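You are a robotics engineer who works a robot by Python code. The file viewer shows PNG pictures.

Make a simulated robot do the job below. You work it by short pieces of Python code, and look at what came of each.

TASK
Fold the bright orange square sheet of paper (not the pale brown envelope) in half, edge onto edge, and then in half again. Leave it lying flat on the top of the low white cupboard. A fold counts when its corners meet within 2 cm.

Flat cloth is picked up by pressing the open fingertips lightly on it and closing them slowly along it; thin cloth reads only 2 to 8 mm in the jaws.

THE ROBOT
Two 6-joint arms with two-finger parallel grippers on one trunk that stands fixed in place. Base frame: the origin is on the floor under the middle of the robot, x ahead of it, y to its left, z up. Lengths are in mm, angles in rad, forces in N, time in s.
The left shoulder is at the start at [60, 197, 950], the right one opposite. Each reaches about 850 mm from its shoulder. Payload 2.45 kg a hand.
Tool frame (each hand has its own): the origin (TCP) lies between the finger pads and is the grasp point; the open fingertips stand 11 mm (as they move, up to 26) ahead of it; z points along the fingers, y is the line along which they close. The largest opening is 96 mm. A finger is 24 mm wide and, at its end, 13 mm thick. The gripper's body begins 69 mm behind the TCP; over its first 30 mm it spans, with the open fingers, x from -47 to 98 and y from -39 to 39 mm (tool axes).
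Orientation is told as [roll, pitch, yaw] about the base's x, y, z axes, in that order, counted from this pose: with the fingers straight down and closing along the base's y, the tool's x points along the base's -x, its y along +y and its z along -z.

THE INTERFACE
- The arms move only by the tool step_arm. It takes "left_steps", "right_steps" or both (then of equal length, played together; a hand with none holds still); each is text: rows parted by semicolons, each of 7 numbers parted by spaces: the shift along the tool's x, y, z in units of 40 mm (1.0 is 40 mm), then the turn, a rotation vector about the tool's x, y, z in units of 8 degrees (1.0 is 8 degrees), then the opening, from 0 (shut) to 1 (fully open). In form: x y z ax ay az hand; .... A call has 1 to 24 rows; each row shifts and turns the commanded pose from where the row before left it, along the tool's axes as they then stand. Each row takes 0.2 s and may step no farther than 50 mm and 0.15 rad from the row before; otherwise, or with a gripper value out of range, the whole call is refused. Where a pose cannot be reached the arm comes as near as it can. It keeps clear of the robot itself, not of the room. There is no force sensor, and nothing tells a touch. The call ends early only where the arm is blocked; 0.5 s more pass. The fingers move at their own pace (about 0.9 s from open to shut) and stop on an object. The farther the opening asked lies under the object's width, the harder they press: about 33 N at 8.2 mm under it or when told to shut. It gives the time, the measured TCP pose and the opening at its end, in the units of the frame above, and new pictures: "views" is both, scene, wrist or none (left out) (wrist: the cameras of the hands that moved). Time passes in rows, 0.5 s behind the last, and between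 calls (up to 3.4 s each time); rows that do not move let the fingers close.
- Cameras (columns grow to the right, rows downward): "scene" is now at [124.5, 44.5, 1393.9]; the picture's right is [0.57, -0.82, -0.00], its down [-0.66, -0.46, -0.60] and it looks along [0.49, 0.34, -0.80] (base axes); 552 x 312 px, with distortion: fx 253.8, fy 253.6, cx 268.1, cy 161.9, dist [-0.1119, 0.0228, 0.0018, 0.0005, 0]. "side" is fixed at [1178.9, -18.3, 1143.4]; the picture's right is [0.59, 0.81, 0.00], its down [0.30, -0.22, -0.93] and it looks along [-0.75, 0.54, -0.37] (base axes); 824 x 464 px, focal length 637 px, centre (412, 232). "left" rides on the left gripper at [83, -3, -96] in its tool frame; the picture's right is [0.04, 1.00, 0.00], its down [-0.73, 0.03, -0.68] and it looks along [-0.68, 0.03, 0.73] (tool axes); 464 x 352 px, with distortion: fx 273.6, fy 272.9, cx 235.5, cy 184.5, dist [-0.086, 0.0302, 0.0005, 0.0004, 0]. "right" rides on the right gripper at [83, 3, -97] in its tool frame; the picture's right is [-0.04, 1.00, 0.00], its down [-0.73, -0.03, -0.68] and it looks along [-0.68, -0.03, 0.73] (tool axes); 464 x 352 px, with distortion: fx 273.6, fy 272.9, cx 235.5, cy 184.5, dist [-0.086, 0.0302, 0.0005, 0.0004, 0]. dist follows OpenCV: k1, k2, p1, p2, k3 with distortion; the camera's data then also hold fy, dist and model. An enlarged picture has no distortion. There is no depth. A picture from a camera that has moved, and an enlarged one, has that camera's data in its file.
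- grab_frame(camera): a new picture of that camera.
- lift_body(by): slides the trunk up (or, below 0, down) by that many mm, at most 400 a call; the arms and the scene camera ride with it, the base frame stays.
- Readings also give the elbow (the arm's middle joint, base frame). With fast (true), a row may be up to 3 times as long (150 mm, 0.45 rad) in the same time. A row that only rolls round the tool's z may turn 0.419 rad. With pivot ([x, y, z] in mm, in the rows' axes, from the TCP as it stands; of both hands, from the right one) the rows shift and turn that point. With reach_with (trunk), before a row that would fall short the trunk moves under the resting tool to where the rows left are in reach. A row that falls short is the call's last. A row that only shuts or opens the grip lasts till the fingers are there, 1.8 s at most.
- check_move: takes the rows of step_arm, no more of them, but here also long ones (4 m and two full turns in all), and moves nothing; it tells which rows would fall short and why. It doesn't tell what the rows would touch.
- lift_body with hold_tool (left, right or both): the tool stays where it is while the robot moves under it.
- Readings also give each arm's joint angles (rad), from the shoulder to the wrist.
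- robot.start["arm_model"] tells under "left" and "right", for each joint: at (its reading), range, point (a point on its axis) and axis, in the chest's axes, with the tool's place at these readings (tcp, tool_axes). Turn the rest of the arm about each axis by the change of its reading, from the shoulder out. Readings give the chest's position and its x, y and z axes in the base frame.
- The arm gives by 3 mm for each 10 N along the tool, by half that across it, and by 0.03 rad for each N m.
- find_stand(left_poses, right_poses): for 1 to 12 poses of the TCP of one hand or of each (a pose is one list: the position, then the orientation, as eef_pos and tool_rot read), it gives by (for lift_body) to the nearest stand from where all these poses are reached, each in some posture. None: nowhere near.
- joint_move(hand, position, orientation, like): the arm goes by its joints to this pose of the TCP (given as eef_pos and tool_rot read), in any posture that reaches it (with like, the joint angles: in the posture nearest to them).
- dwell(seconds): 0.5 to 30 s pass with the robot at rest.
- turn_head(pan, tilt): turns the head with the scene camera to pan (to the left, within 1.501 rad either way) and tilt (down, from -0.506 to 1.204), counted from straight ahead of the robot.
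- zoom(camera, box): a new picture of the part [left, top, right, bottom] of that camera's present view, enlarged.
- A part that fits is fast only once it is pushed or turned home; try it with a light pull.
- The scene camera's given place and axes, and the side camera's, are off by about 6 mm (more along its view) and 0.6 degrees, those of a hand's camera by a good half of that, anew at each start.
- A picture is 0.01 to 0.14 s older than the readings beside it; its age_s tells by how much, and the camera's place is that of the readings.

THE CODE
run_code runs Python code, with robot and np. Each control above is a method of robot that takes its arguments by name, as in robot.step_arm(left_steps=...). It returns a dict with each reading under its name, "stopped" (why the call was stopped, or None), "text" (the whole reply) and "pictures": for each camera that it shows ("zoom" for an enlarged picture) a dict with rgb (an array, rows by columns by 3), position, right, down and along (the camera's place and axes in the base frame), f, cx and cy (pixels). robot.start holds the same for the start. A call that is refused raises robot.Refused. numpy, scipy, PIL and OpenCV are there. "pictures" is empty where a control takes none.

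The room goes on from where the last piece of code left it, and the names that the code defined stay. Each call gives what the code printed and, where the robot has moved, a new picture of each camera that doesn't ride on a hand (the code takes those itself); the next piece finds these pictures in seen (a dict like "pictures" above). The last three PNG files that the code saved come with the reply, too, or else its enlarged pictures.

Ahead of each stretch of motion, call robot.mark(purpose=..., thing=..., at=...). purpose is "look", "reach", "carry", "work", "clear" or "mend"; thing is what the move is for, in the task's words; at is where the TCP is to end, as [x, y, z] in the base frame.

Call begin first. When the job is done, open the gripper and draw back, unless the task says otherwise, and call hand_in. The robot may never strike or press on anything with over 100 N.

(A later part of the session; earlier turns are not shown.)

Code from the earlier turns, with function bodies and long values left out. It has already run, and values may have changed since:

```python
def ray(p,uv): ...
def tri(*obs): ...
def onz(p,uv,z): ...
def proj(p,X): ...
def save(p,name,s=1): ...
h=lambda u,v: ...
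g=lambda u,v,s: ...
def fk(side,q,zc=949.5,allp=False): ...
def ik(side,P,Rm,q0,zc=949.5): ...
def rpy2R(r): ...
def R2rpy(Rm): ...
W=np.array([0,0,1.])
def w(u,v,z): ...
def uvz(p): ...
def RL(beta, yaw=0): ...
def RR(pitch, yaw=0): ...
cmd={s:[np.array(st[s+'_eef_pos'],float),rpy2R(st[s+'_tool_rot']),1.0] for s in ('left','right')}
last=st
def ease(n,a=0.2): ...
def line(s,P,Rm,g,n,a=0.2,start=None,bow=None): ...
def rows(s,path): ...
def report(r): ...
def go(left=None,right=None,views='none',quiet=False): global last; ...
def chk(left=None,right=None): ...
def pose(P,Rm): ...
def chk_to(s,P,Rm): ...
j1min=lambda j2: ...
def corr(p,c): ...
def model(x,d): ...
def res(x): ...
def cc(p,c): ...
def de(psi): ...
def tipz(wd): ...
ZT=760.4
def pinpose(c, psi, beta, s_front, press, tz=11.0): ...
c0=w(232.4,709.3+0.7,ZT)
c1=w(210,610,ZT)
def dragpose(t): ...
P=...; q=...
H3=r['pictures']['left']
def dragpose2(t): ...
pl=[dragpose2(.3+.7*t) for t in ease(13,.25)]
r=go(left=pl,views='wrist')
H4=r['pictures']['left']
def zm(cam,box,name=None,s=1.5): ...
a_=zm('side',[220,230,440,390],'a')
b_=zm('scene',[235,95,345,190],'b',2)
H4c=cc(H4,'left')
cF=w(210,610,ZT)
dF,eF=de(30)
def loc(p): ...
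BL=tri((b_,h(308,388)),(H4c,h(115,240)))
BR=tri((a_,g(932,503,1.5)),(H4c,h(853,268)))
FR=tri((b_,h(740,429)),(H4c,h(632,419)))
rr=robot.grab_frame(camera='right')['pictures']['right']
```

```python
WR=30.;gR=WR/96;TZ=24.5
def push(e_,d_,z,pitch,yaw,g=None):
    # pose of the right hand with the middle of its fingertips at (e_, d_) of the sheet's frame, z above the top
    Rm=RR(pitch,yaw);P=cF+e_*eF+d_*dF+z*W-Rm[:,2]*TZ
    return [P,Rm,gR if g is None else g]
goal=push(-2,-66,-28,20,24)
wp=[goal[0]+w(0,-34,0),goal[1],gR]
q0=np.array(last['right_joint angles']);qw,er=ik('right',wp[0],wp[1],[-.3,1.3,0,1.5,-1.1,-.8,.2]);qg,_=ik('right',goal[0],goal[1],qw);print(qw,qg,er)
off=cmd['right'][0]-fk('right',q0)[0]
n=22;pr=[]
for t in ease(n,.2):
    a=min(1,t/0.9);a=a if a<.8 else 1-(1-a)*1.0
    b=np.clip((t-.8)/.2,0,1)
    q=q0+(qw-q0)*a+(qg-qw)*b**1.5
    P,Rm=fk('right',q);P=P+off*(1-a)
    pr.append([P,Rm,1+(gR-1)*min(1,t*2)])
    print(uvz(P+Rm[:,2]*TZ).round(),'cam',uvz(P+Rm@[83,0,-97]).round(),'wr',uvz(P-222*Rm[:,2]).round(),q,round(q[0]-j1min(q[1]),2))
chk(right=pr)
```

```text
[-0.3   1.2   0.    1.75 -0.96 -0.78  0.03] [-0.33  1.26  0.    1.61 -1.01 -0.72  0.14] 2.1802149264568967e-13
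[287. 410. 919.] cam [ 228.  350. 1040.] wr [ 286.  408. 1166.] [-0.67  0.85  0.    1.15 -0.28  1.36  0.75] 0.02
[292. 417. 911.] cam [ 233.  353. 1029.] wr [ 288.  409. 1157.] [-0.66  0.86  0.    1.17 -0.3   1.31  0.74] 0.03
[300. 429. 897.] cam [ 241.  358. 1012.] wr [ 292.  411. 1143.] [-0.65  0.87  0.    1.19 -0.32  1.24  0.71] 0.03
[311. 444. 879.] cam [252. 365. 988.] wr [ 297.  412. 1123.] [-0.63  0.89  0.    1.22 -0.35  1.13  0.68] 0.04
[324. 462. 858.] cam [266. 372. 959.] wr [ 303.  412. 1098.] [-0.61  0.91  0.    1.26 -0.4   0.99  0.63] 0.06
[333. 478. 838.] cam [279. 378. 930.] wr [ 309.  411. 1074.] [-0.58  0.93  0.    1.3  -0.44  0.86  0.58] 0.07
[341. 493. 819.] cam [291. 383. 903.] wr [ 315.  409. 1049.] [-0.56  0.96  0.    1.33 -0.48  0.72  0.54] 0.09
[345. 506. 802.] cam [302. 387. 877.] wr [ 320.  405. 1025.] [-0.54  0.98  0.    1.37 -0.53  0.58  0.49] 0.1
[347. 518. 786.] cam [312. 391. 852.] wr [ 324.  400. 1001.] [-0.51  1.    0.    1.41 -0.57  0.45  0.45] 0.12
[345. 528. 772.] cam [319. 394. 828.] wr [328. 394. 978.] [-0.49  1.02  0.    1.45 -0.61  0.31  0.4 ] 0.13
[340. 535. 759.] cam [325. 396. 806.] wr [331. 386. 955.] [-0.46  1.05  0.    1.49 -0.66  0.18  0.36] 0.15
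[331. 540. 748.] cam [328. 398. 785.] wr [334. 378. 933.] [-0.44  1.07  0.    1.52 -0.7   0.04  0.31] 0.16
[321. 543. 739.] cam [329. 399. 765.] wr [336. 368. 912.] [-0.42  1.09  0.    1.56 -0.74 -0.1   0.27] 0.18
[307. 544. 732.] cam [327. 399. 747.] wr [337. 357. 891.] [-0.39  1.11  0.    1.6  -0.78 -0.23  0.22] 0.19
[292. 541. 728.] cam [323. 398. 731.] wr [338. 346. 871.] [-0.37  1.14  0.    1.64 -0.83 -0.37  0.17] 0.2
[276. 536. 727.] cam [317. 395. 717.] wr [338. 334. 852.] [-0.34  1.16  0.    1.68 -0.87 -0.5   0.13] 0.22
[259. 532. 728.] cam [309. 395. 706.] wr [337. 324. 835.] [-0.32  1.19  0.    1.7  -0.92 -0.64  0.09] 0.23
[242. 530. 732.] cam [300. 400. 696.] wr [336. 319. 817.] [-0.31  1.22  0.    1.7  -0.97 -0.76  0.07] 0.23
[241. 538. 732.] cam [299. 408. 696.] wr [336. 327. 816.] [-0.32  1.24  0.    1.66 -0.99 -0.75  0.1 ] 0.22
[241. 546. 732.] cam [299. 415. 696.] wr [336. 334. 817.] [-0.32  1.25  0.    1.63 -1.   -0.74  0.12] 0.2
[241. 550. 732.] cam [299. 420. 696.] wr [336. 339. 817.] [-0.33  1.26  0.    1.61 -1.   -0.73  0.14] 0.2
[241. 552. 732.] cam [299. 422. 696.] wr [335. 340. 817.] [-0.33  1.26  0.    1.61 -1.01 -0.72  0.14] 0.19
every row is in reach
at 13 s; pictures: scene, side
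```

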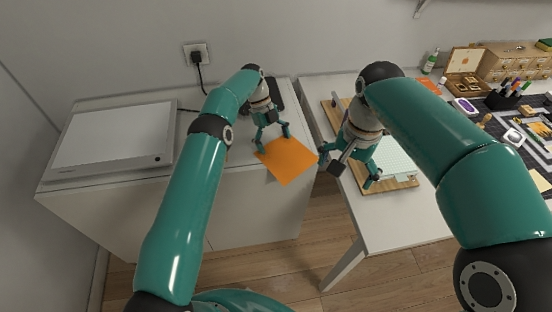

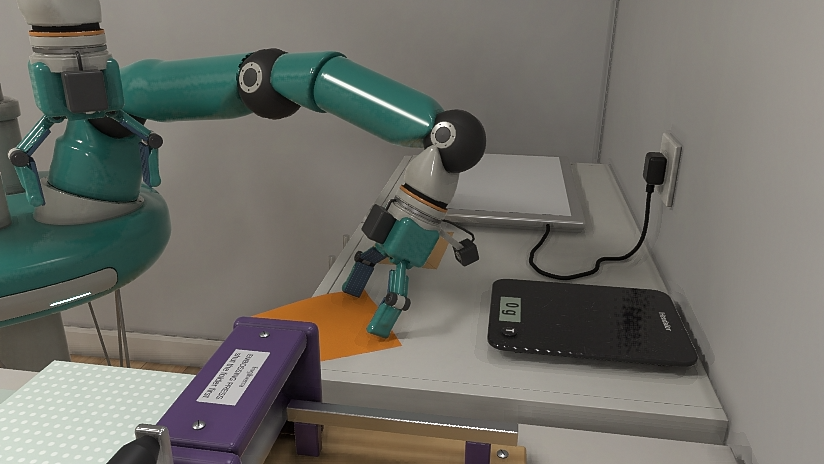

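```python
wp=[goal[0]+w(0,-36,-1),goal[1],gR];qw,er=ik('right',wp[0],wp[1],qw)
pr=[]
for t in ease(22,.2):
    a=min(1,t/0.9);b=np.clip((t-.8)/.2,0,1)
    q=q0+(qw-q0)*a+(qg-qw)*b**1.5
    k=np.sin(np.pi*a);q[0]-=0.075*k;q[3]+=0.17*k;q[1]-=0.07*k
    P,Rm=fk('right',q);P=P+off*(1-a)
    pr.append([P,Rm,1+(gR-1)*min(1,t*2)])
    T=P+Rm[:,2]*TZ
    print(uvz(T).round(),loc(T),'cam',uvz(P+Rm@[83,0,-97]).round(),'wr',uvz(P-222*Rm[:,2]).round(),round(q[0]-j1min(q[1]),2))
chk(right=pr)
```

```text
[286. 410. 919.] [ -34.6 -211.4  158.6] cam [ 227.  350. 1040.] wr [ 285.  408. 1166.] 0.02
[288. 414. 911.] [ -30.3 -208.6  150.1] cam [ 229.  351. 1029.] wr [ 284.  408. 1157.] 0.02
[291. 422. 897.] [ -23.6 -203.9  136.3] cam [ 233.  352. 1012.] wr [ 283.  407. 1143.] 0.03
[295. 431. 878.] [ -15.5 -197.4  117.6] cam [239. 353. 989.] wr [ 282.  406. 1123.] 0.03
[298. 443. 856.] [  -7.1 -189.2   95.4] cam [245. 354. 960.] wr [ 280.  402. 1098.] 0.04
[300. 453. 835.] [  -0.8 -180.7   74.6] cam [252. 354. 933.] wr [ 279.  397. 1074.] 0.04
[299. 463. 816.] [   3.7 -171.9   55.4] cam [259. 355. 907.] wr [ 279.  391. 1051.] 0.05
[297. 472. 798.] [   6.4 -162.7   37.7] cam [265. 355. 882.] wr [ 280.  385. 1028.] 0.06
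[293. 481. 782.] [   7.5 -153.2   21.7] cam [271. 357. 858.] wr [ 282.  378. 1006.] 0.07
[288. 489. 768.] [   7.4 -143.5    7.5] cam [277. 359. 835.] wr [285. 371. 984.] 0.09
[282. 497. 756.] [   6.2 -133.9   -4.7] cam [282. 361. 813.] wr [290. 363. 962.] 0.1
[276. 504. 746.] [   4.3 -124.6  -14.8] cam [286. 365. 792.] wr [295. 356. 941.] 0.12
[269. 510. 738.] [   1.6 -116.   -22.8] cam [290. 369. 772.] wr [301. 348. 920.] 0.14
[263. 515. 732.] [  -1.6 -108.5  -28.6] cam [294. 373. 754.] wr [308. 340. 900.] 0.16
[257. 519. 728.] [  -5.2 -102.5  -32.1] cam [296. 377. 737.] wr [315. 332. 879.] 0.18
[251. 520. 727.] [ -9.4 -98.3 -33.4] cam [298. 381. 721.] wr [322. 324. 858.] 0.2
[246. 523. 728.] [-12.3 -93.5 -32.2] cam [299. 387. 708.] wr [329. 318. 837.] 0.22
[242. 528. 731.] [-13.5 -86.5 -29.2] cam [299. 398. 696.] wr [335. 317. 817.] 0.23
[241. 538. 732.] [ -9.1 -78.4 -28.7] cam [299. 407. 695.] wr [336. 326. 816.] 0.22
[241. 545. 732.] [ -5.3 -71.8 -28.4] cam [299. 415. 696.] wr [336. 334. 816.] 0.21
[241. 550. 732.] [ -2.8 -67.5 -28.1] cam [299. 420. 696.] wr [336. 339. 817.] 0.2
[241. 552. 732.] [ -2. -66. -28.] cam [299. 422. 696.] wr [335. 340. 817.] 0.19
every row is in reach
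at 13 s; pictures: scene, side
```

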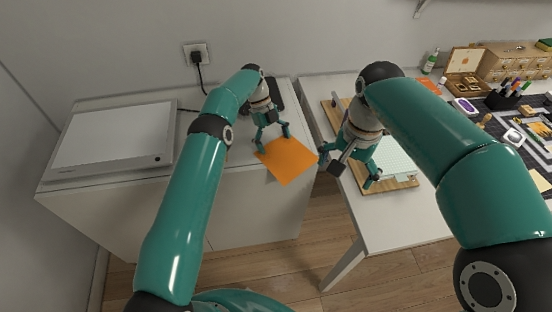

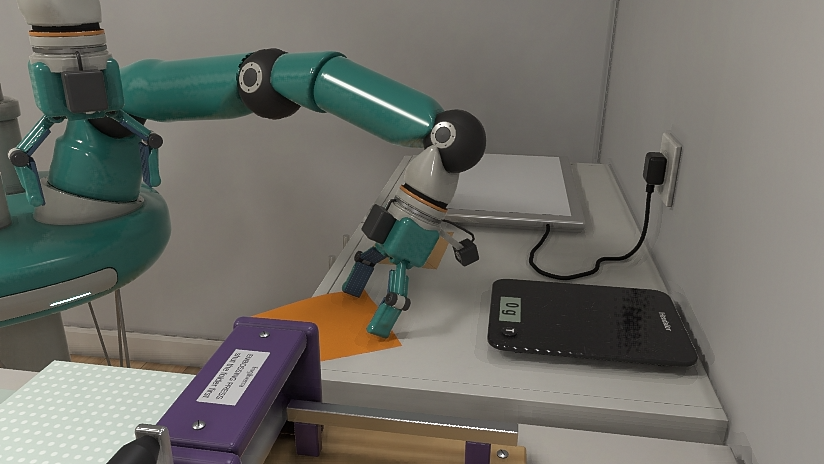

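```python
robot.mark(purpose='reach',thing='front edge of the orange sheet, from beneath',at=[float(x) for x in goal[0]])
r=go(right=pr,views='wrist')
save(r['pictures']['right'],'r.png',2)
save(robot.grab_frame(camera='left')['pictures']['left'],'l.png',2)
b_=zm('scene',[235,95,385,230],'b',2)
```

```text
left uvz [179.82 661.07 775.6 ] meas-cmd [-0.72  0.04  2.79] rot err [0.   0.06 0.01] w 95.9 q [0.384, 1.145, 0.0, 0.555, 0.096, 1.618, -2.197]
right uvz [250.17 528.49 741.8 ] meas-cmd [-0.46 -2.32  1.02] rot err [-0.3   0.02 -0.15] w 29.9 q [-0.333, 1.241, 0.0, 1.627, -0.995, -0.723, 0.138]
t 18.0 stopped None chest [-1.1, -0.9, 949.5]
at 18 s; pictures: scene, side, r.png, l.png, b.png
```

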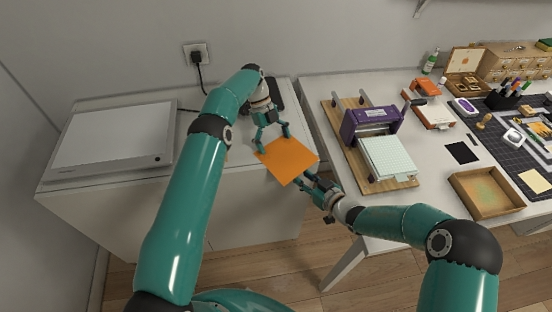

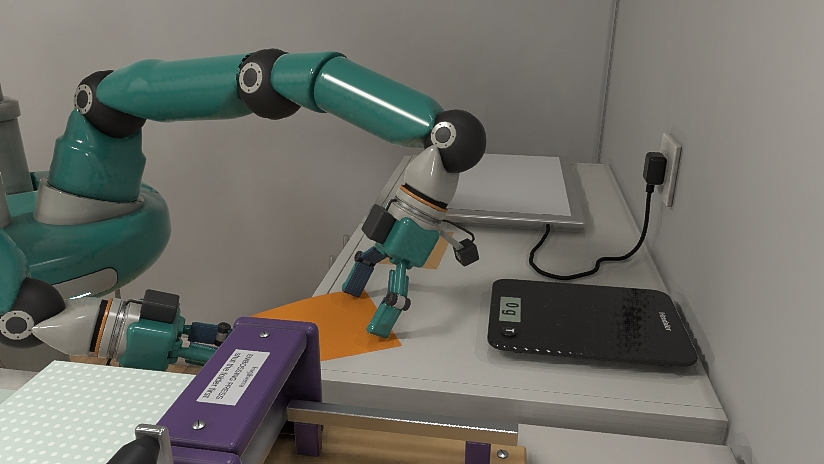

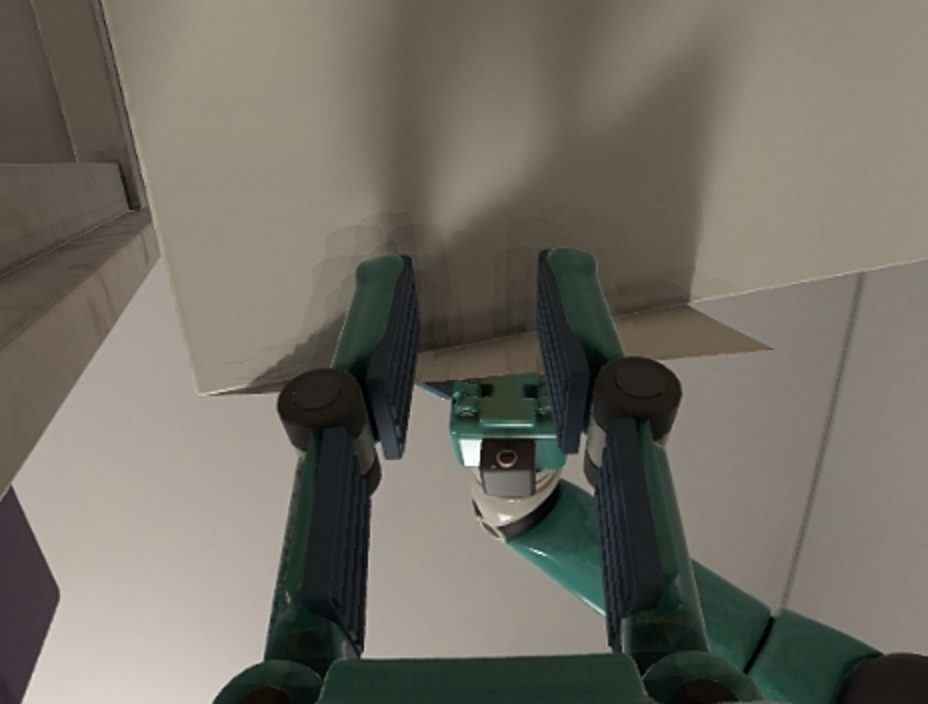

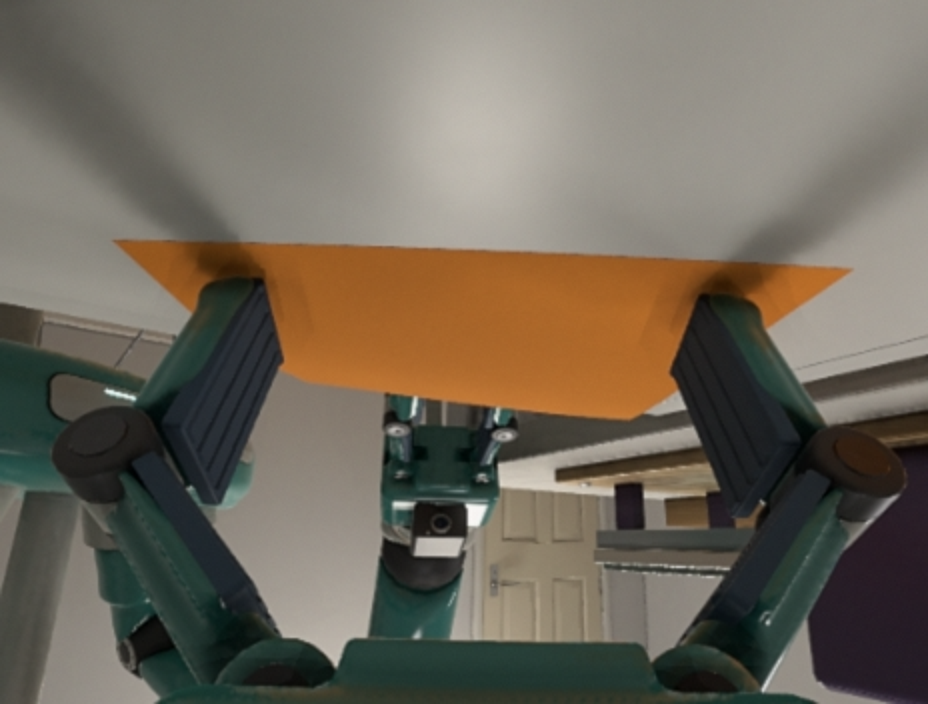

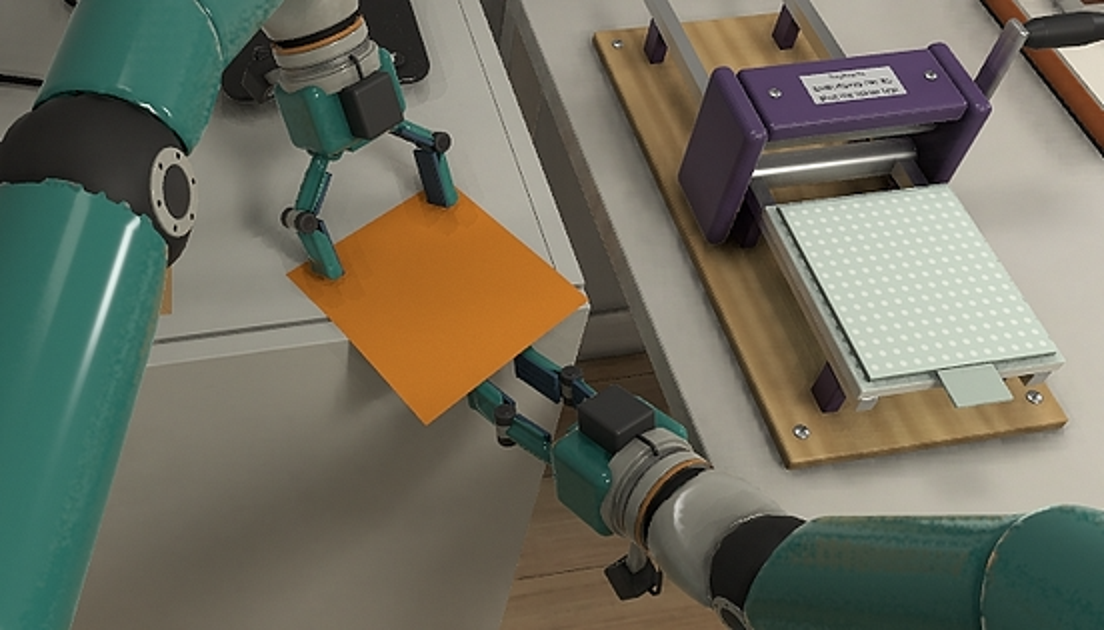

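```python
from scipy.optimize import brentq
def shape(phi,alpha,sf,Lp=152.4,pin=13,l=64,ds=.5):
    # x: from the back edge towards the front, z up; phi: slope at the finger; alpha: friction angle
    phi=np.radians(phi);al=np.radians(alpha);wg=1/l**3
    fd=np.array([np.cos(phi+np.pi/2+al),np.sin(phi+np.pi/2+al)])
    def run(F):
        fr=Lp-sf;th=phi;M=-wg*fr*fr/2*np.cos(phi);n=F*fd+[0,-wg*fr];s=sf;ths=[];up=False
        while s>pin:
            ths.append(th);M+=(np.cos(th)*n[1]-np.sin(th)*n[0])*ds;th-=M*ds;n=n+[0,-wg*ds];s-=ds
            if M>0: up=True
            if up and M<=0: break
        return th,s,ths
    Fs=np.geomspace(1e-4,2e-2,60);prev=None
    for F in Fs:
        if run(F)[0]<0: break
        prev=F
    F=brentq(lambda F:run(F)[0],prev,F);_,s0,ths=run(F)
    ths=np.array(ths[::-1]);x=s0+np.cumsum(np.cos(ths))*ds;z=np.cumsum(np.sin(ths))*ds
    return s0,x,z,np.array([x[-1],z[-1]])+(Lp-sf)*np.array([np.cos(phi),np.sin(phi)])
for phi,al in [(20,0),(35,0),(50,0),(50,20),(70,0),(70,20),(90,0),(90,20),(90,30),(105,0),(105,20),(105,30),(120,10),(120,20),(120,30),(140,10),(140,20),(140,25),(160,5),(160,10),(160,15),(180,-5),(180,0)]:
    sf=140 if phi<=105 else 118
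    s0,x,z,tip=shape(phi,al,sf)
    print(phi,al,'liftoff s',round(s0),'contact d,z',round(76.2-x[-1]),round(z[-1]),'edge d,z',round(76.2-tip[0]),round(tip[1]),'front',round(76.2-x.max()))
```

```text
20 0 liftoff s 38 contact d,z -61 18 edge d,z -73 22 front -61
35 0 liftoff s 22 contact d,z -56 35 edge d,z -66 43 front -56
50 0 liftoff s 13 contact d,z -46 52 edge d,z -54 62 front -46
50 20 liftoff s 22 contact d,z -47 49 edge d,z -55 58 front -47
70 0 liftoff s 13 contact d,z -29 70 edge d,z -33 82 front -29
70 20 liftoff s 21 contact d,z -32 64 edge d,z -37 75 front -32
90 0 liftoff s 13 contact d,z -8 82 edge d,z -8 94 front -8
90 20 liftoff s 24 contact d,z -16 71 edge d,z -16 84 front -16
90 30 liftoff s 38 contact d,z -22 62 edge d,z -22 75 front -22
105 0 liftoff s 13 contact d,z 8 86 edge d,z 11 98 front 1
105 20 liftoff s 30 contact d,z -6 71 edge d,z -2 83 front -10
105 30 liftoff s 53 contact d,z -19 56 edge d,z -15 67 front -22
120 10 liftoff s 13 contact d,z 28 70 edge d,z 45 100 front 15
120 20 liftoff s 28 contact d,z 15 58 edge d,z 32 88 front 5
Traceback (most recent call last):
  File "code21", line 23, in <module>
    s0,x,z,tip=shape(phi,al,sf)
               ~~~~~^^^^^^^^^^^
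  File "code21", line 18, in shape
    F=brentq(lambda F:run(F)[0],prev,F);_,s0,ths=run(F)
ValueError: f(a) and f(b) must have different signs
at 18 s; pictures: none, as the robot has not moved
```

```python
for phi,al in [(120,25),(135,10),(135,15),(135,20),(150,0),(150,5),(150,10),(150,13),(165,-5),(165,0),(165,5),(180,-15),(180,-10),(180,-5),(180,-2),(200,-20),(200,-15),(200,-12)]:
    try: s0,x,z,tip=shape(phi,al,118)
    except Exception as e: print(phi,al,'-');continue
    print(phi,al,'liftoff s',round(s0),'contact d,z',round(76.2-x[-1]),round(z[-1]),'edge d,z',round(76.2-tip[0]),round(tip[1]),'front',round(76.2-x.max()))
Pl,Rl=np.array(last['left_eef_pos']),rpy2R(last['left_tool_rot'])
for nm,k in [('tip front',[-12,54,11]),('knuckle',[-14,61,-39]),('body',[-27,35,-69]),('box',[-47,0,-72]),('box top',[-47,0,-105])]: print(nm,loc(Pl+Rl@k))
```

```text
120 25 liftoff s 46 contact d,z 3 46 edge d,z 21 76 front -5
135 10 liftoff s 18 contact d,z 34 64 edge d,z 58 88 front 14
135 15 liftoff s 31 contact d,z 23 55 edge d,z 47 79 front 6
135 20 liftoff s 57 contact d,z 3 38 edge d,z 27 62 front -8
150 0 liftoff s 13 contact d,z 53 66 edge d,z 83 83 front 23
150 5 liftoff s 17 contact d,z 44 60 edge d,z 74 77 front 17
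150 10 liftoff s 35 contact d,z 28 49 edge d,z 58 66 front 6
150 13 liftoff s 56 contact d,z 10 36 edge d,z 39 53 front -6
165 -5 liftoff s 13 contact d,z 65 60 edge d,z 98 69 front 27
165 0 liftoff s 17 contact d,z 54 54 edge d,z 87 63 front 20
165 5 liftoff s 44 contact d,z 26 39 edge d,z 60 48 front 2
180 -15 liftoff s 13 contact d,z 79 52 edge d,z 113 52 front 32
180 -10 liftoff s 13 contact d,z 74 52 edge d,z 109 52 front 30
180 -5 liftoff s 18 contact d,z 60 47 edge d,z 95 47 front 21
180 -2 liftoff s 40 contact d,z 36 36 edge d,z 71 36 front 7
200 -20 liftoff s 13 contact d,z 86 38 edge d,z 119 26 front 35
200 -15 liftoff s 13 contact d,z 80 38 edge d,z 113 26 front 31
200 -12 liftoff s 20 contact d,z 64 34 edge d,z 96 22 front 22
tip front [53.4 43.4 11.6]
knuckle [60.4 66.7 55.9]
body [34.5 70.4 88.4]
box [ -0.5  54.6 101.1]
box top [ -0.5  71.1 129.6]
at 18 s; pictures: none, as the robot has not moved
```

```python
from scipy.interpolate import PchipInterpolator
def arc(K,n,a=.2,g=None,t1=1.):
    K=np.array(K,float);sl=np.r_[0,np.cumsum(np.linalg.norm(np.diff(K[:,:3],axis=0),axis=1))]
    f=PchipInterpolator(sl/sl[-1],K);return [push(*f(t*t1),g=g) for t in ease(n,a)]
K1=[(-2,-66,-28,20,24),(-1,-63,-12,20,25.5),(0,-60,7,19,28),(0,-55,24,18,30),(0,-46,40,17,30),(0,-32,53,16,30),(0,-18,58,15,30)]
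pr=arc(K1,14);chk(right=pr)
robot.mark(purpose='work',thing='orange sheet of paper: first fold',at=[float(x) for x in push(0,20,40,13,30)[0]])
def look(sbox=[240,215,460,385],cbox=[235,95,345,195],third='left'):
    global a_,b_,l_
    a_=zm('side',sbox,'a');b_=zm('scene',cbox,'b',2)
    l_=cc(robot.grab_frame(camera=third)['pictures'][third],third);save(l_,'l.png',2)
r=go(right=pr);look()
```

```text
every row is in reach
left uvz [179.82 661.07 775.6 ] meas-cmd [-0.72  0.04  2.79] rot err [0.   0.06 0.01] w 95.9 q [0.384, 1.145, 0.0, 0.555, 0.096, 1.618, -2.197]
right uvz [229.88 573.25 827.2 ] meas-cmd [-0.95 -0.67  2.46] rot err [-0.08 -0.31 -0.08] w 29.9 q [-0.412, 1.187, 0.0, 1.447, -1.26, -0.71, 0.485]
t 21.1 stopped None chest [-1.0, -0.9, 949.5]
at 21 s; pictures: scene, side, a.png, b.png, l.png
```

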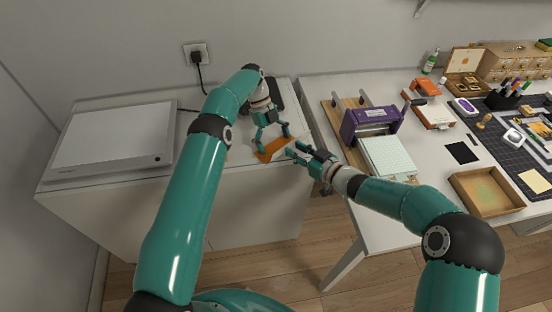

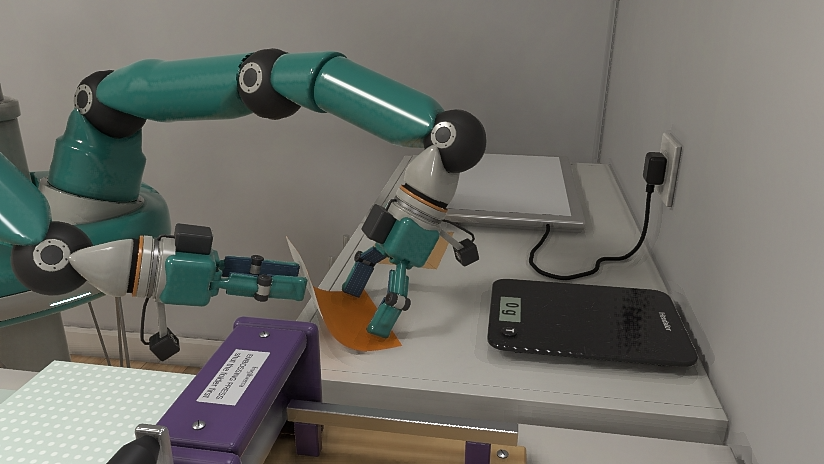

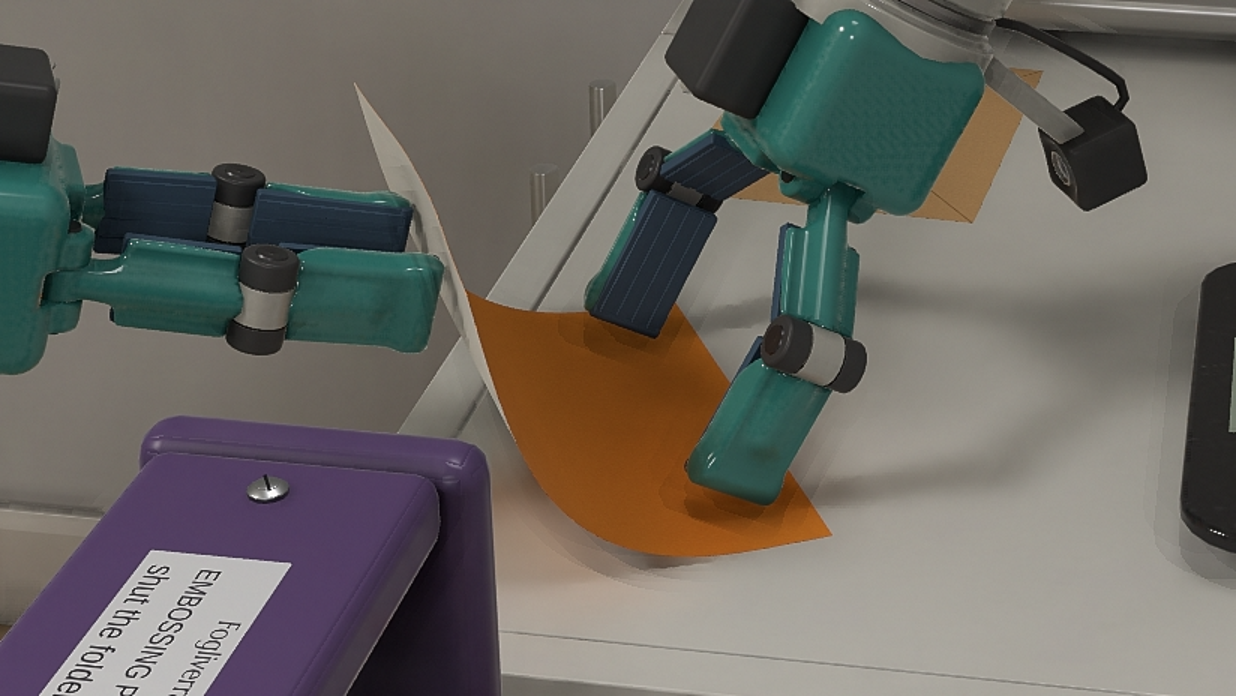

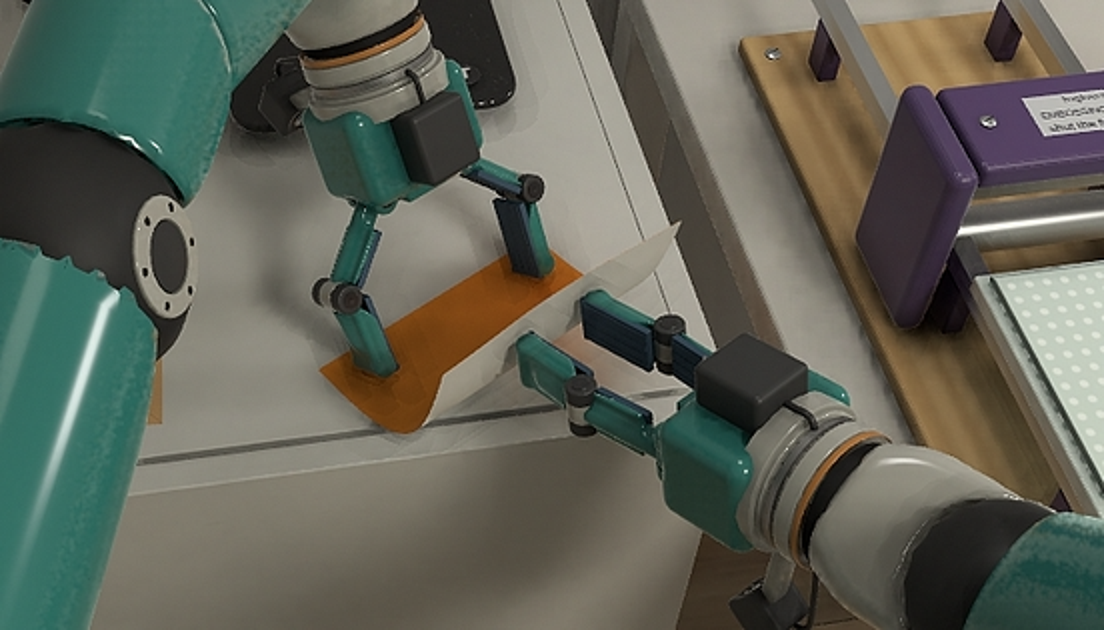

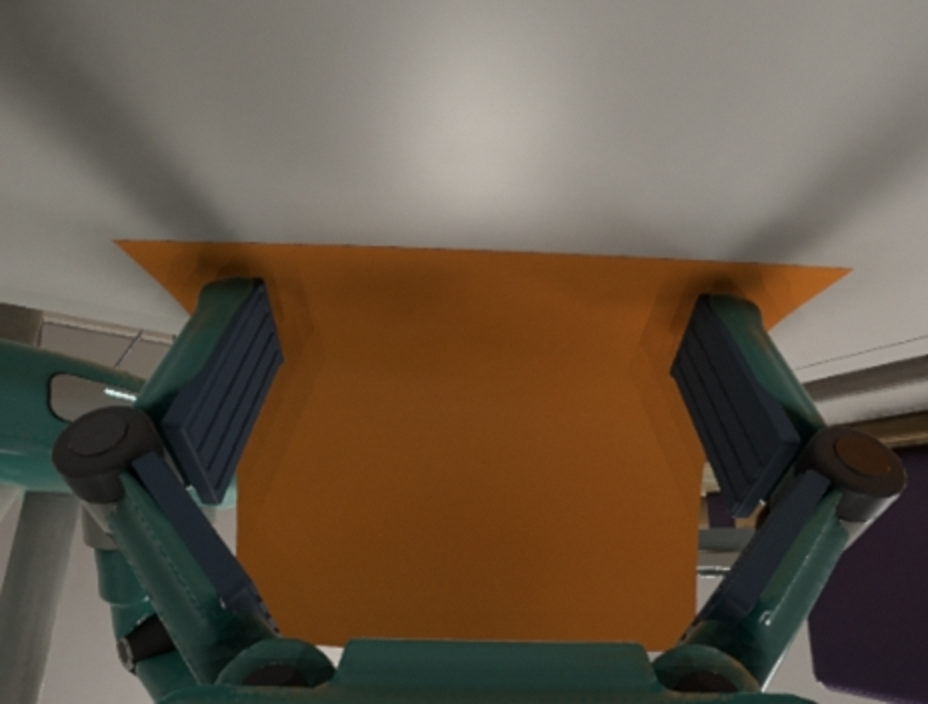

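```python
def one(p,uv,e_):
    o,d=ray(p,uv);t=(e_-(o-cF)@eF)/(d@eF);return loc(o+t*d)
t_=tri((a_,g(355,83,1.5)),(b_,h(441,376)));print('FL',loc(t_[0]),t_[1],'FR',one(b_,h(680,221),76))
K2=[(0,-18,58,15,30),(0,-5,56,14.5,30),(0,5,50,14,30),(0,11,43,13.5,30)]
r=go(right=arc(K2,6,.3));look()
```

```text
FL [-78.3 -19.5  88.7] [0.2, 0.2] FR [ 76.  -18.4  85.9]
left uvz [179.82 661.07 775.6 ] meas-cmd [-0.72  0.04  2.79] rot err [0.   0.06 0.01] w 95.9 q [0.384, 1.145, 0.0, 0.555, 0.096, 1.618, -2.197]
right uvz [215.53 599.34 810.  ] meas-cmd [-0.89  0.45  0.88] rot err [-0.37 -0.07  0.21] w 29.9 q [-0.438, 1.292, 0.0, 1.314, -1.248, -0.712, 0.511]
t 22.6 stopped None chest [-1.0, -0.8, 949.5]
at 23 s; pictures: scene, side, a.png, b.png, l.png
```

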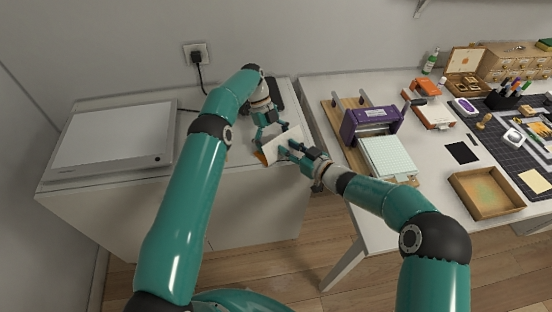

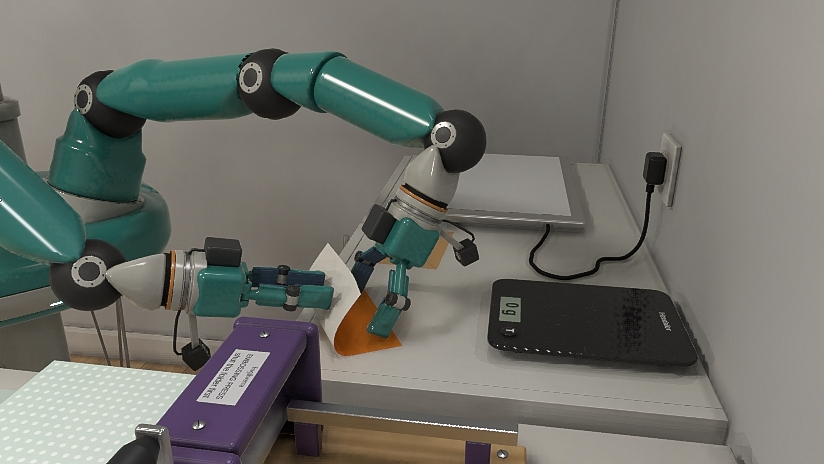

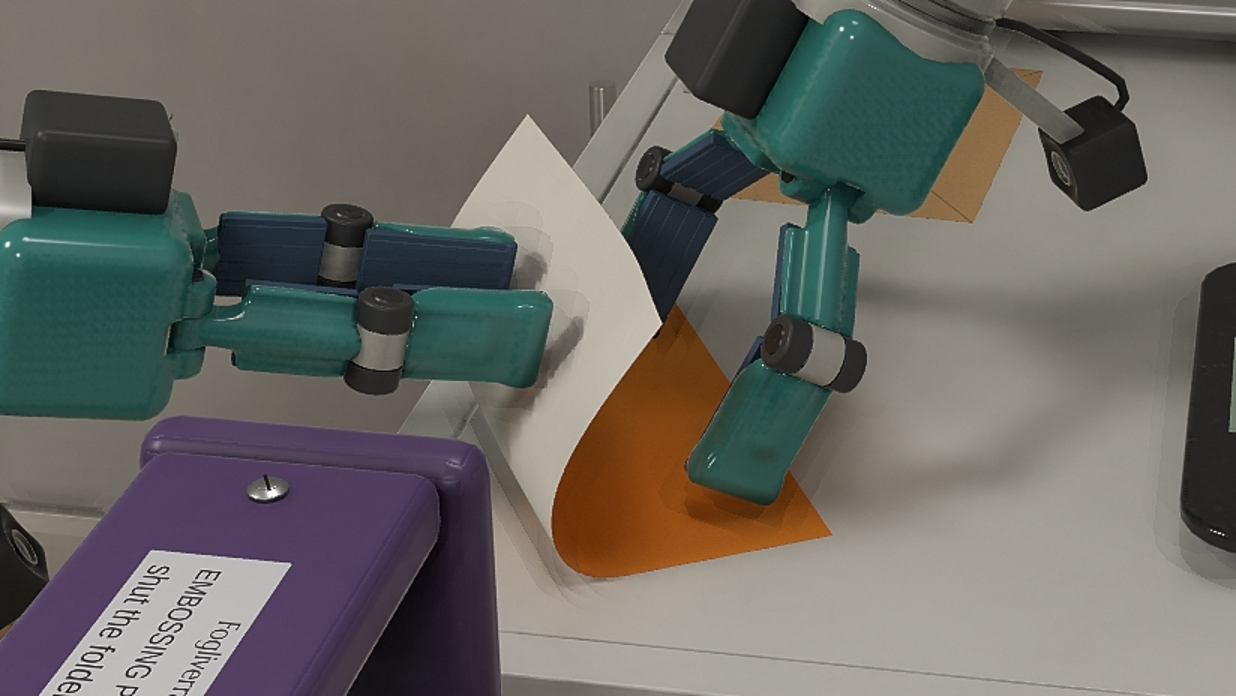

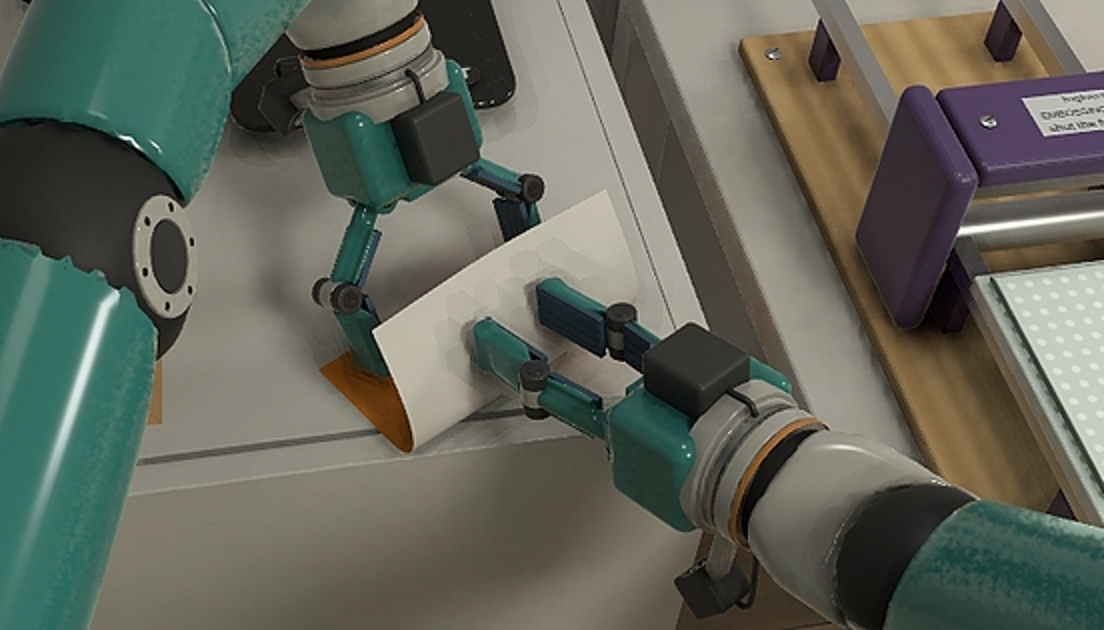

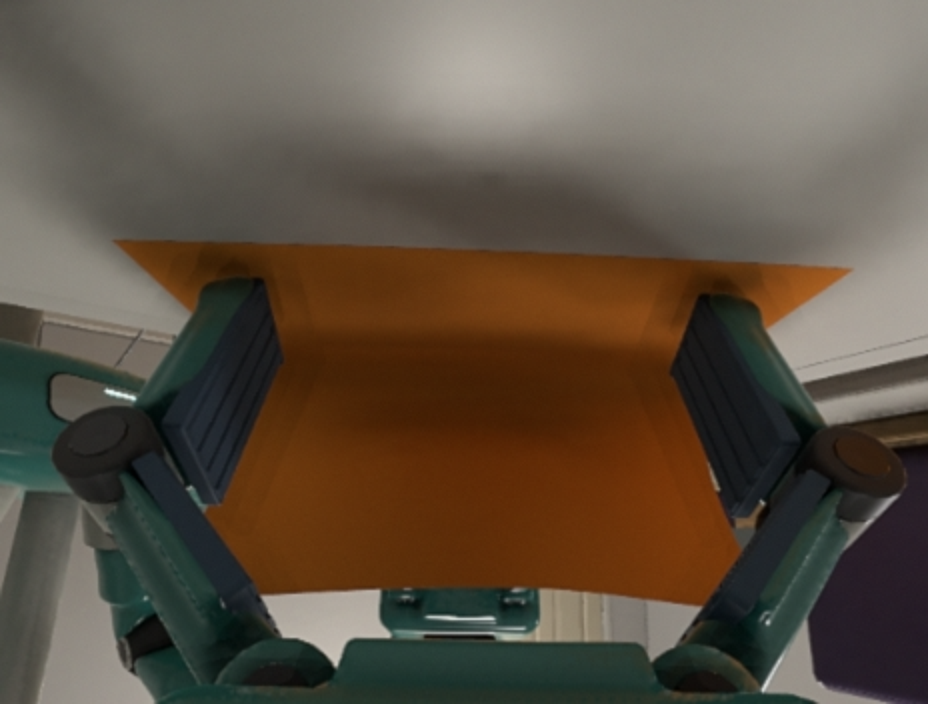

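```python
t_=tri((a_,g(528,114,1.5)),(b_,h(373,331)));print('FL',loc(t_[0]),t_[1])
t_=tri((a_,g(662,323,1.5)),(b_,h(606,190)));print('FR',loc(t_[0]),t_[1])
print([one(a_,g(u_,v_,1.5),76.5) for u_,v_ in [(831,534),(700,559),(605,577),(570,568),(553,530),(560,480),(590,420),(630,365),(662,323)]])
def rtip(r=None):
    r=r or last;P,Rm=np.array(r['right_eef_pos']),rpy2R(r['right_tool_rot']);return loc(P+Rm@[0,0,TZ]),loc(P+Rm@[11,0,TZ-1])
print(rtip())
```

```text
FL [-76.2  32.   72. ] [0.5, 0.5]
FR [74.1 29.9 72.5] [0.6, 0.6]
[array([76.5, 75.9,  1.6]), array([76.5, 38.6,  1.9]), array([76.5, 12.3,  2.1]), array([76.5,  3. ,  6.9]), array([76.5, -1.1, 19.3]), array([76.5,  1.3, 33.7]), array([76.5,  9.9, 49.7]), array([76.5, 20.9, 63.6]), array([76.5, 29.8, 74.1])]
(array([-0.6, 11.8, 43.7]), array([-0.7,  8.2, 33.3]))
at 23 s; pictures: none, as the robot has not moved
```

```python
for phi,als in [(120,(24,26,27)),(135,(18,19,20)),(150,(10,12,13)),(160,(6,7,8,8.7)),(170,(1,2,3,4)),(180,(-3,-2,-1))]:
  for al in als:
    try: s0,x,z,tip=shape(phi,al,108)
    except Exception as e: print(phi,al,'-');continue
    print(phi,al,'liftoff d',round(76-s0),'contact d,z',round(76.2-x[-1]),round(z[-1]),'edge d,z',round(76.2-tip[0]),round(tip[1]),'front',round(76.2-x.max()))
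```

```text
120 24 liftoff d 41 contact d,z 14 47 edge d,z 36 85 front 6
120 26 liftoff d 32 contact d,z 8 41 edge d,z 30 79 front 1
120 27 liftoff d 26 contact d,z 4 37 edge d,z 26 75 front -2
135 18 liftoff d 40 contact d,z 20 45 edge d,z 52 76 front 7
135 19 liftoff d 34 contact d,z 16 41 edge d,z 47 72 front 4
135 20 liftoff d 26 contact d,z 11 36 edge d,z 42 68 front 0
150 10 liftoff d 48 contact d,z 35 47 edge d,z 73 70 front 14
150 12 liftoff d 36 contact d,z 25 40 edge d,z 63 62 front 7
150 13 liftoff d 28 contact d,z 18 35 edge d,z 56 57 front 2
160 6 liftoff d 48 contact d,z 40 44 edge d,z 81 60 front 15
160 7 liftoff d 41 contact d,z 33 41 edge d,z 75 56 front 11
160 8 liftoff d 32 contact d,z 25 36 edge d,z 67 51 front 6
160 8.7 liftoff d 24 contact d,z 18 31 edge d,z 59 46 front 1
170 1 liftoff d 54 contact d,z 50 44 edge d,z 94 52 front 21
170 2 liftoff d 48 contact d,z 43 41 edge d,z 87 49 front 16
170 3 liftoff d 38 contact d,z 35 36 edge d,z 78 44 front 11
170 4 liftoff d 24 contact d,z 22 29 edge d,z 65 37 front 2
180 -3 liftoff d 55 contact d,z 55 41 edge d,z 99 41 front 22
180 -2 liftoff d 46 contact d,z 46 36 edge d,z 90 36 front 16
180 -1 liftoff d 32 contact d,z 31 29 edge d,z 76 29 front 7
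at 23 s; pictures: none, as the robot has not moved
```

```python
K3=[(0,11,43,13.5,30),(0,15,40,13.2,30),(0,18.5,35,13,30)]
r=go(right=arc(K3,3,.3));look()
```

```text
left uvz [179.82 661.07 775.6 ] meas-cmd [-0.72  0.04  2.79] rot err [0.   0.06 0.01] w 95.9 q [0.384, 1.145, 0.0, 0.555, 0.096, 1.618, -2.197]
right uvz [211.71 604.43 801.5 ] meas-cmd [-0.98 -0.91  0.59] rot err [-0.15  0.17  0.2 ] w 29.9 q [-0.44, 1.33, 0.0, 1.274, -1.241, -0.723, 0.51]
t 23.6 stopped None chest [-1.0, -0.9, 949.5]
at 24 s; pictures: scene, side, a.png, b.png, l.png
```

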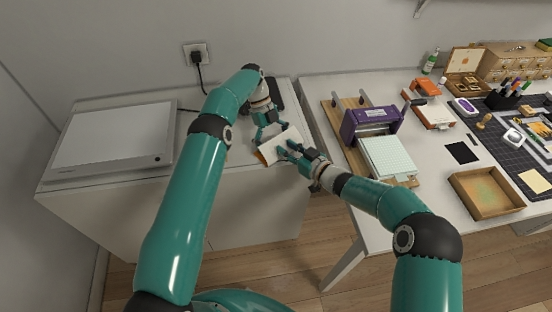

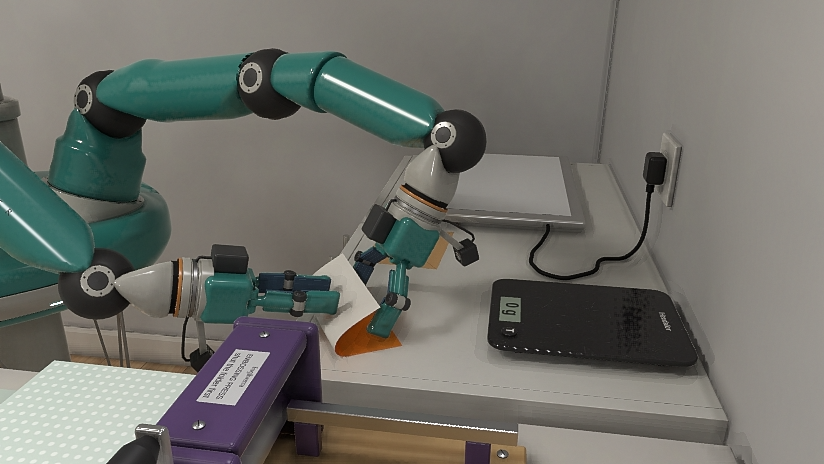

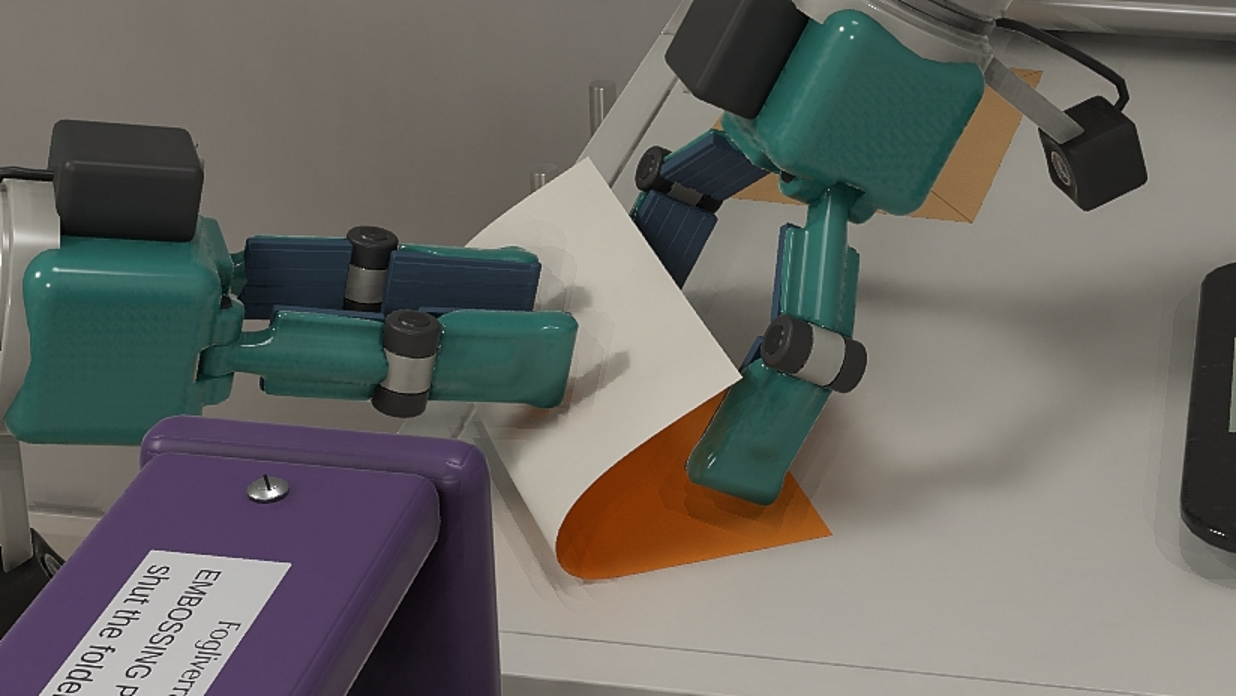

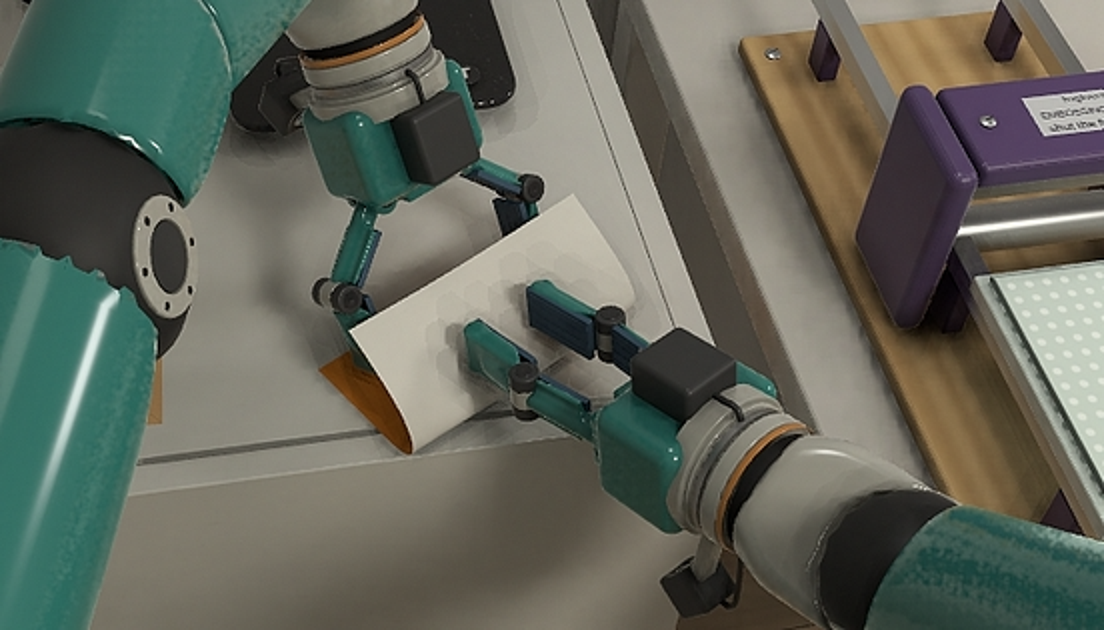

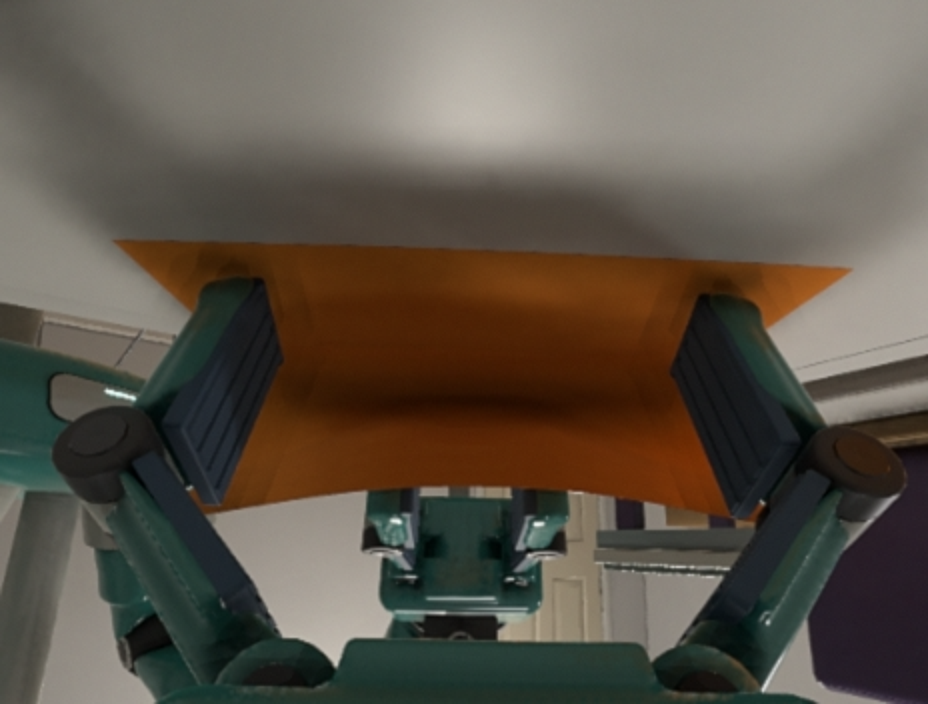

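```python
t_=tri((a_,g(589,157,1.5)),(b_,h(348,331)));print('FL',loc(t_[0]),t_[1])
t_=tri((a_,g(742,377,1.5)),(b_,h(574,195)));print('FR',loc(t_[0]),t_[1])
print([one(a_,g(u_,v_,1.5),76) for u_,v_ in [(831,534),(640,571),(590,579),(568,572),(557,545),(570,508),(610,467),(670,424),(742,377)]])
print('mid edge',one(l_,h(480,487),0),rtip())
```

```text
FL [-76.4  51.1  54.8] [0.2, 0.2]
FR [74.3 51.2 52.8] [0.7, 0.7]
[array([76. , 76.1,  1.3]), array([76. , 22.1,  1.5]), array([76. ,  8.4,  2.1]), array([76. ,  2.5,  5.5]), array([76. , -0.1, 14.3]), array([76. ,  3.8, 24.6]), array([76. , 14.9, 34.6]), array([76. , 31.3, 44.1]), array([76. , 51.2, 54.2])]
mid edge [ 0.  65.2 46.8] (array([-1.4, 18.2, 35.6]), array([-1.4, 14.7, 25.1]))
at 24 s; pictures: none, as the robot has not moved
```

```python
def lpose(e_,d_,z,beta,psi=30,g=1.0,tz=11.):
    # left hand: middle of the fingertips' ends at (e_,d_), their lowest edge z above the top
    Rm=RL(beta,psi);b=np.radians(abs(beta));low=9.5*np.sin(b)+2.5*(1-np.cos(b))
    return [cF+e_*eF+d_*dF+(z+low)*W-Rm[:,2]*tz,Rm,g]
cur=cmd['left'];print(loc(cur[0]+cur[1][:,2]*11),loc(lpose(0,53.5,-2.2,30)[0]-cur[0]+cF))
up=[cur[0]+W*5.5,cur[1],1.0];back=lpose(0,90,16,20)
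pl=[cur,cur,up]+line('left',back[0],back[1],1.0,5,a=.3,start=up)
pr=[push(0.5,21,34,13,30),push(1,23,33.3,13,30),push(1,24,33,13,30)]+[push(1,24+10.5*t,33-1*t,13,30) for t in ease(5,.3)]
chk(pl,pr)
robot.mark(purpose='work',thing='orange sheet of paper: first fold',at=[float(x) for x in pr[-1][0]])
r=go(pl,pr);look()
```

```text
[-0.  53.4  2.9] [0.  0.1 0. ]
every row is in reach
left uvz [163.55 690.35 790.5 ] meas-cmd [ 0.43 -0.85  0.36] rot err [-0.06 -0.22  0.09] w 95.9 q [0.367, 1.112, 0.0, 0.525, -0.04, 1.581, -2.182]
right uvz [203.51 618.44 798.8 ] meas-cmd [-2.05 -1.27  0.89] rot err [-0.25  0.1   0.15] w 29.9 q [-0.459, 1.375, 0.0, 1.192, -1.262, -0.7, 0.559]
t 25.7 stopped None chest [-0.7, -0.6, 949.5]
at 26 s; pictures: scene, side, a.png, b.png, l.png
```

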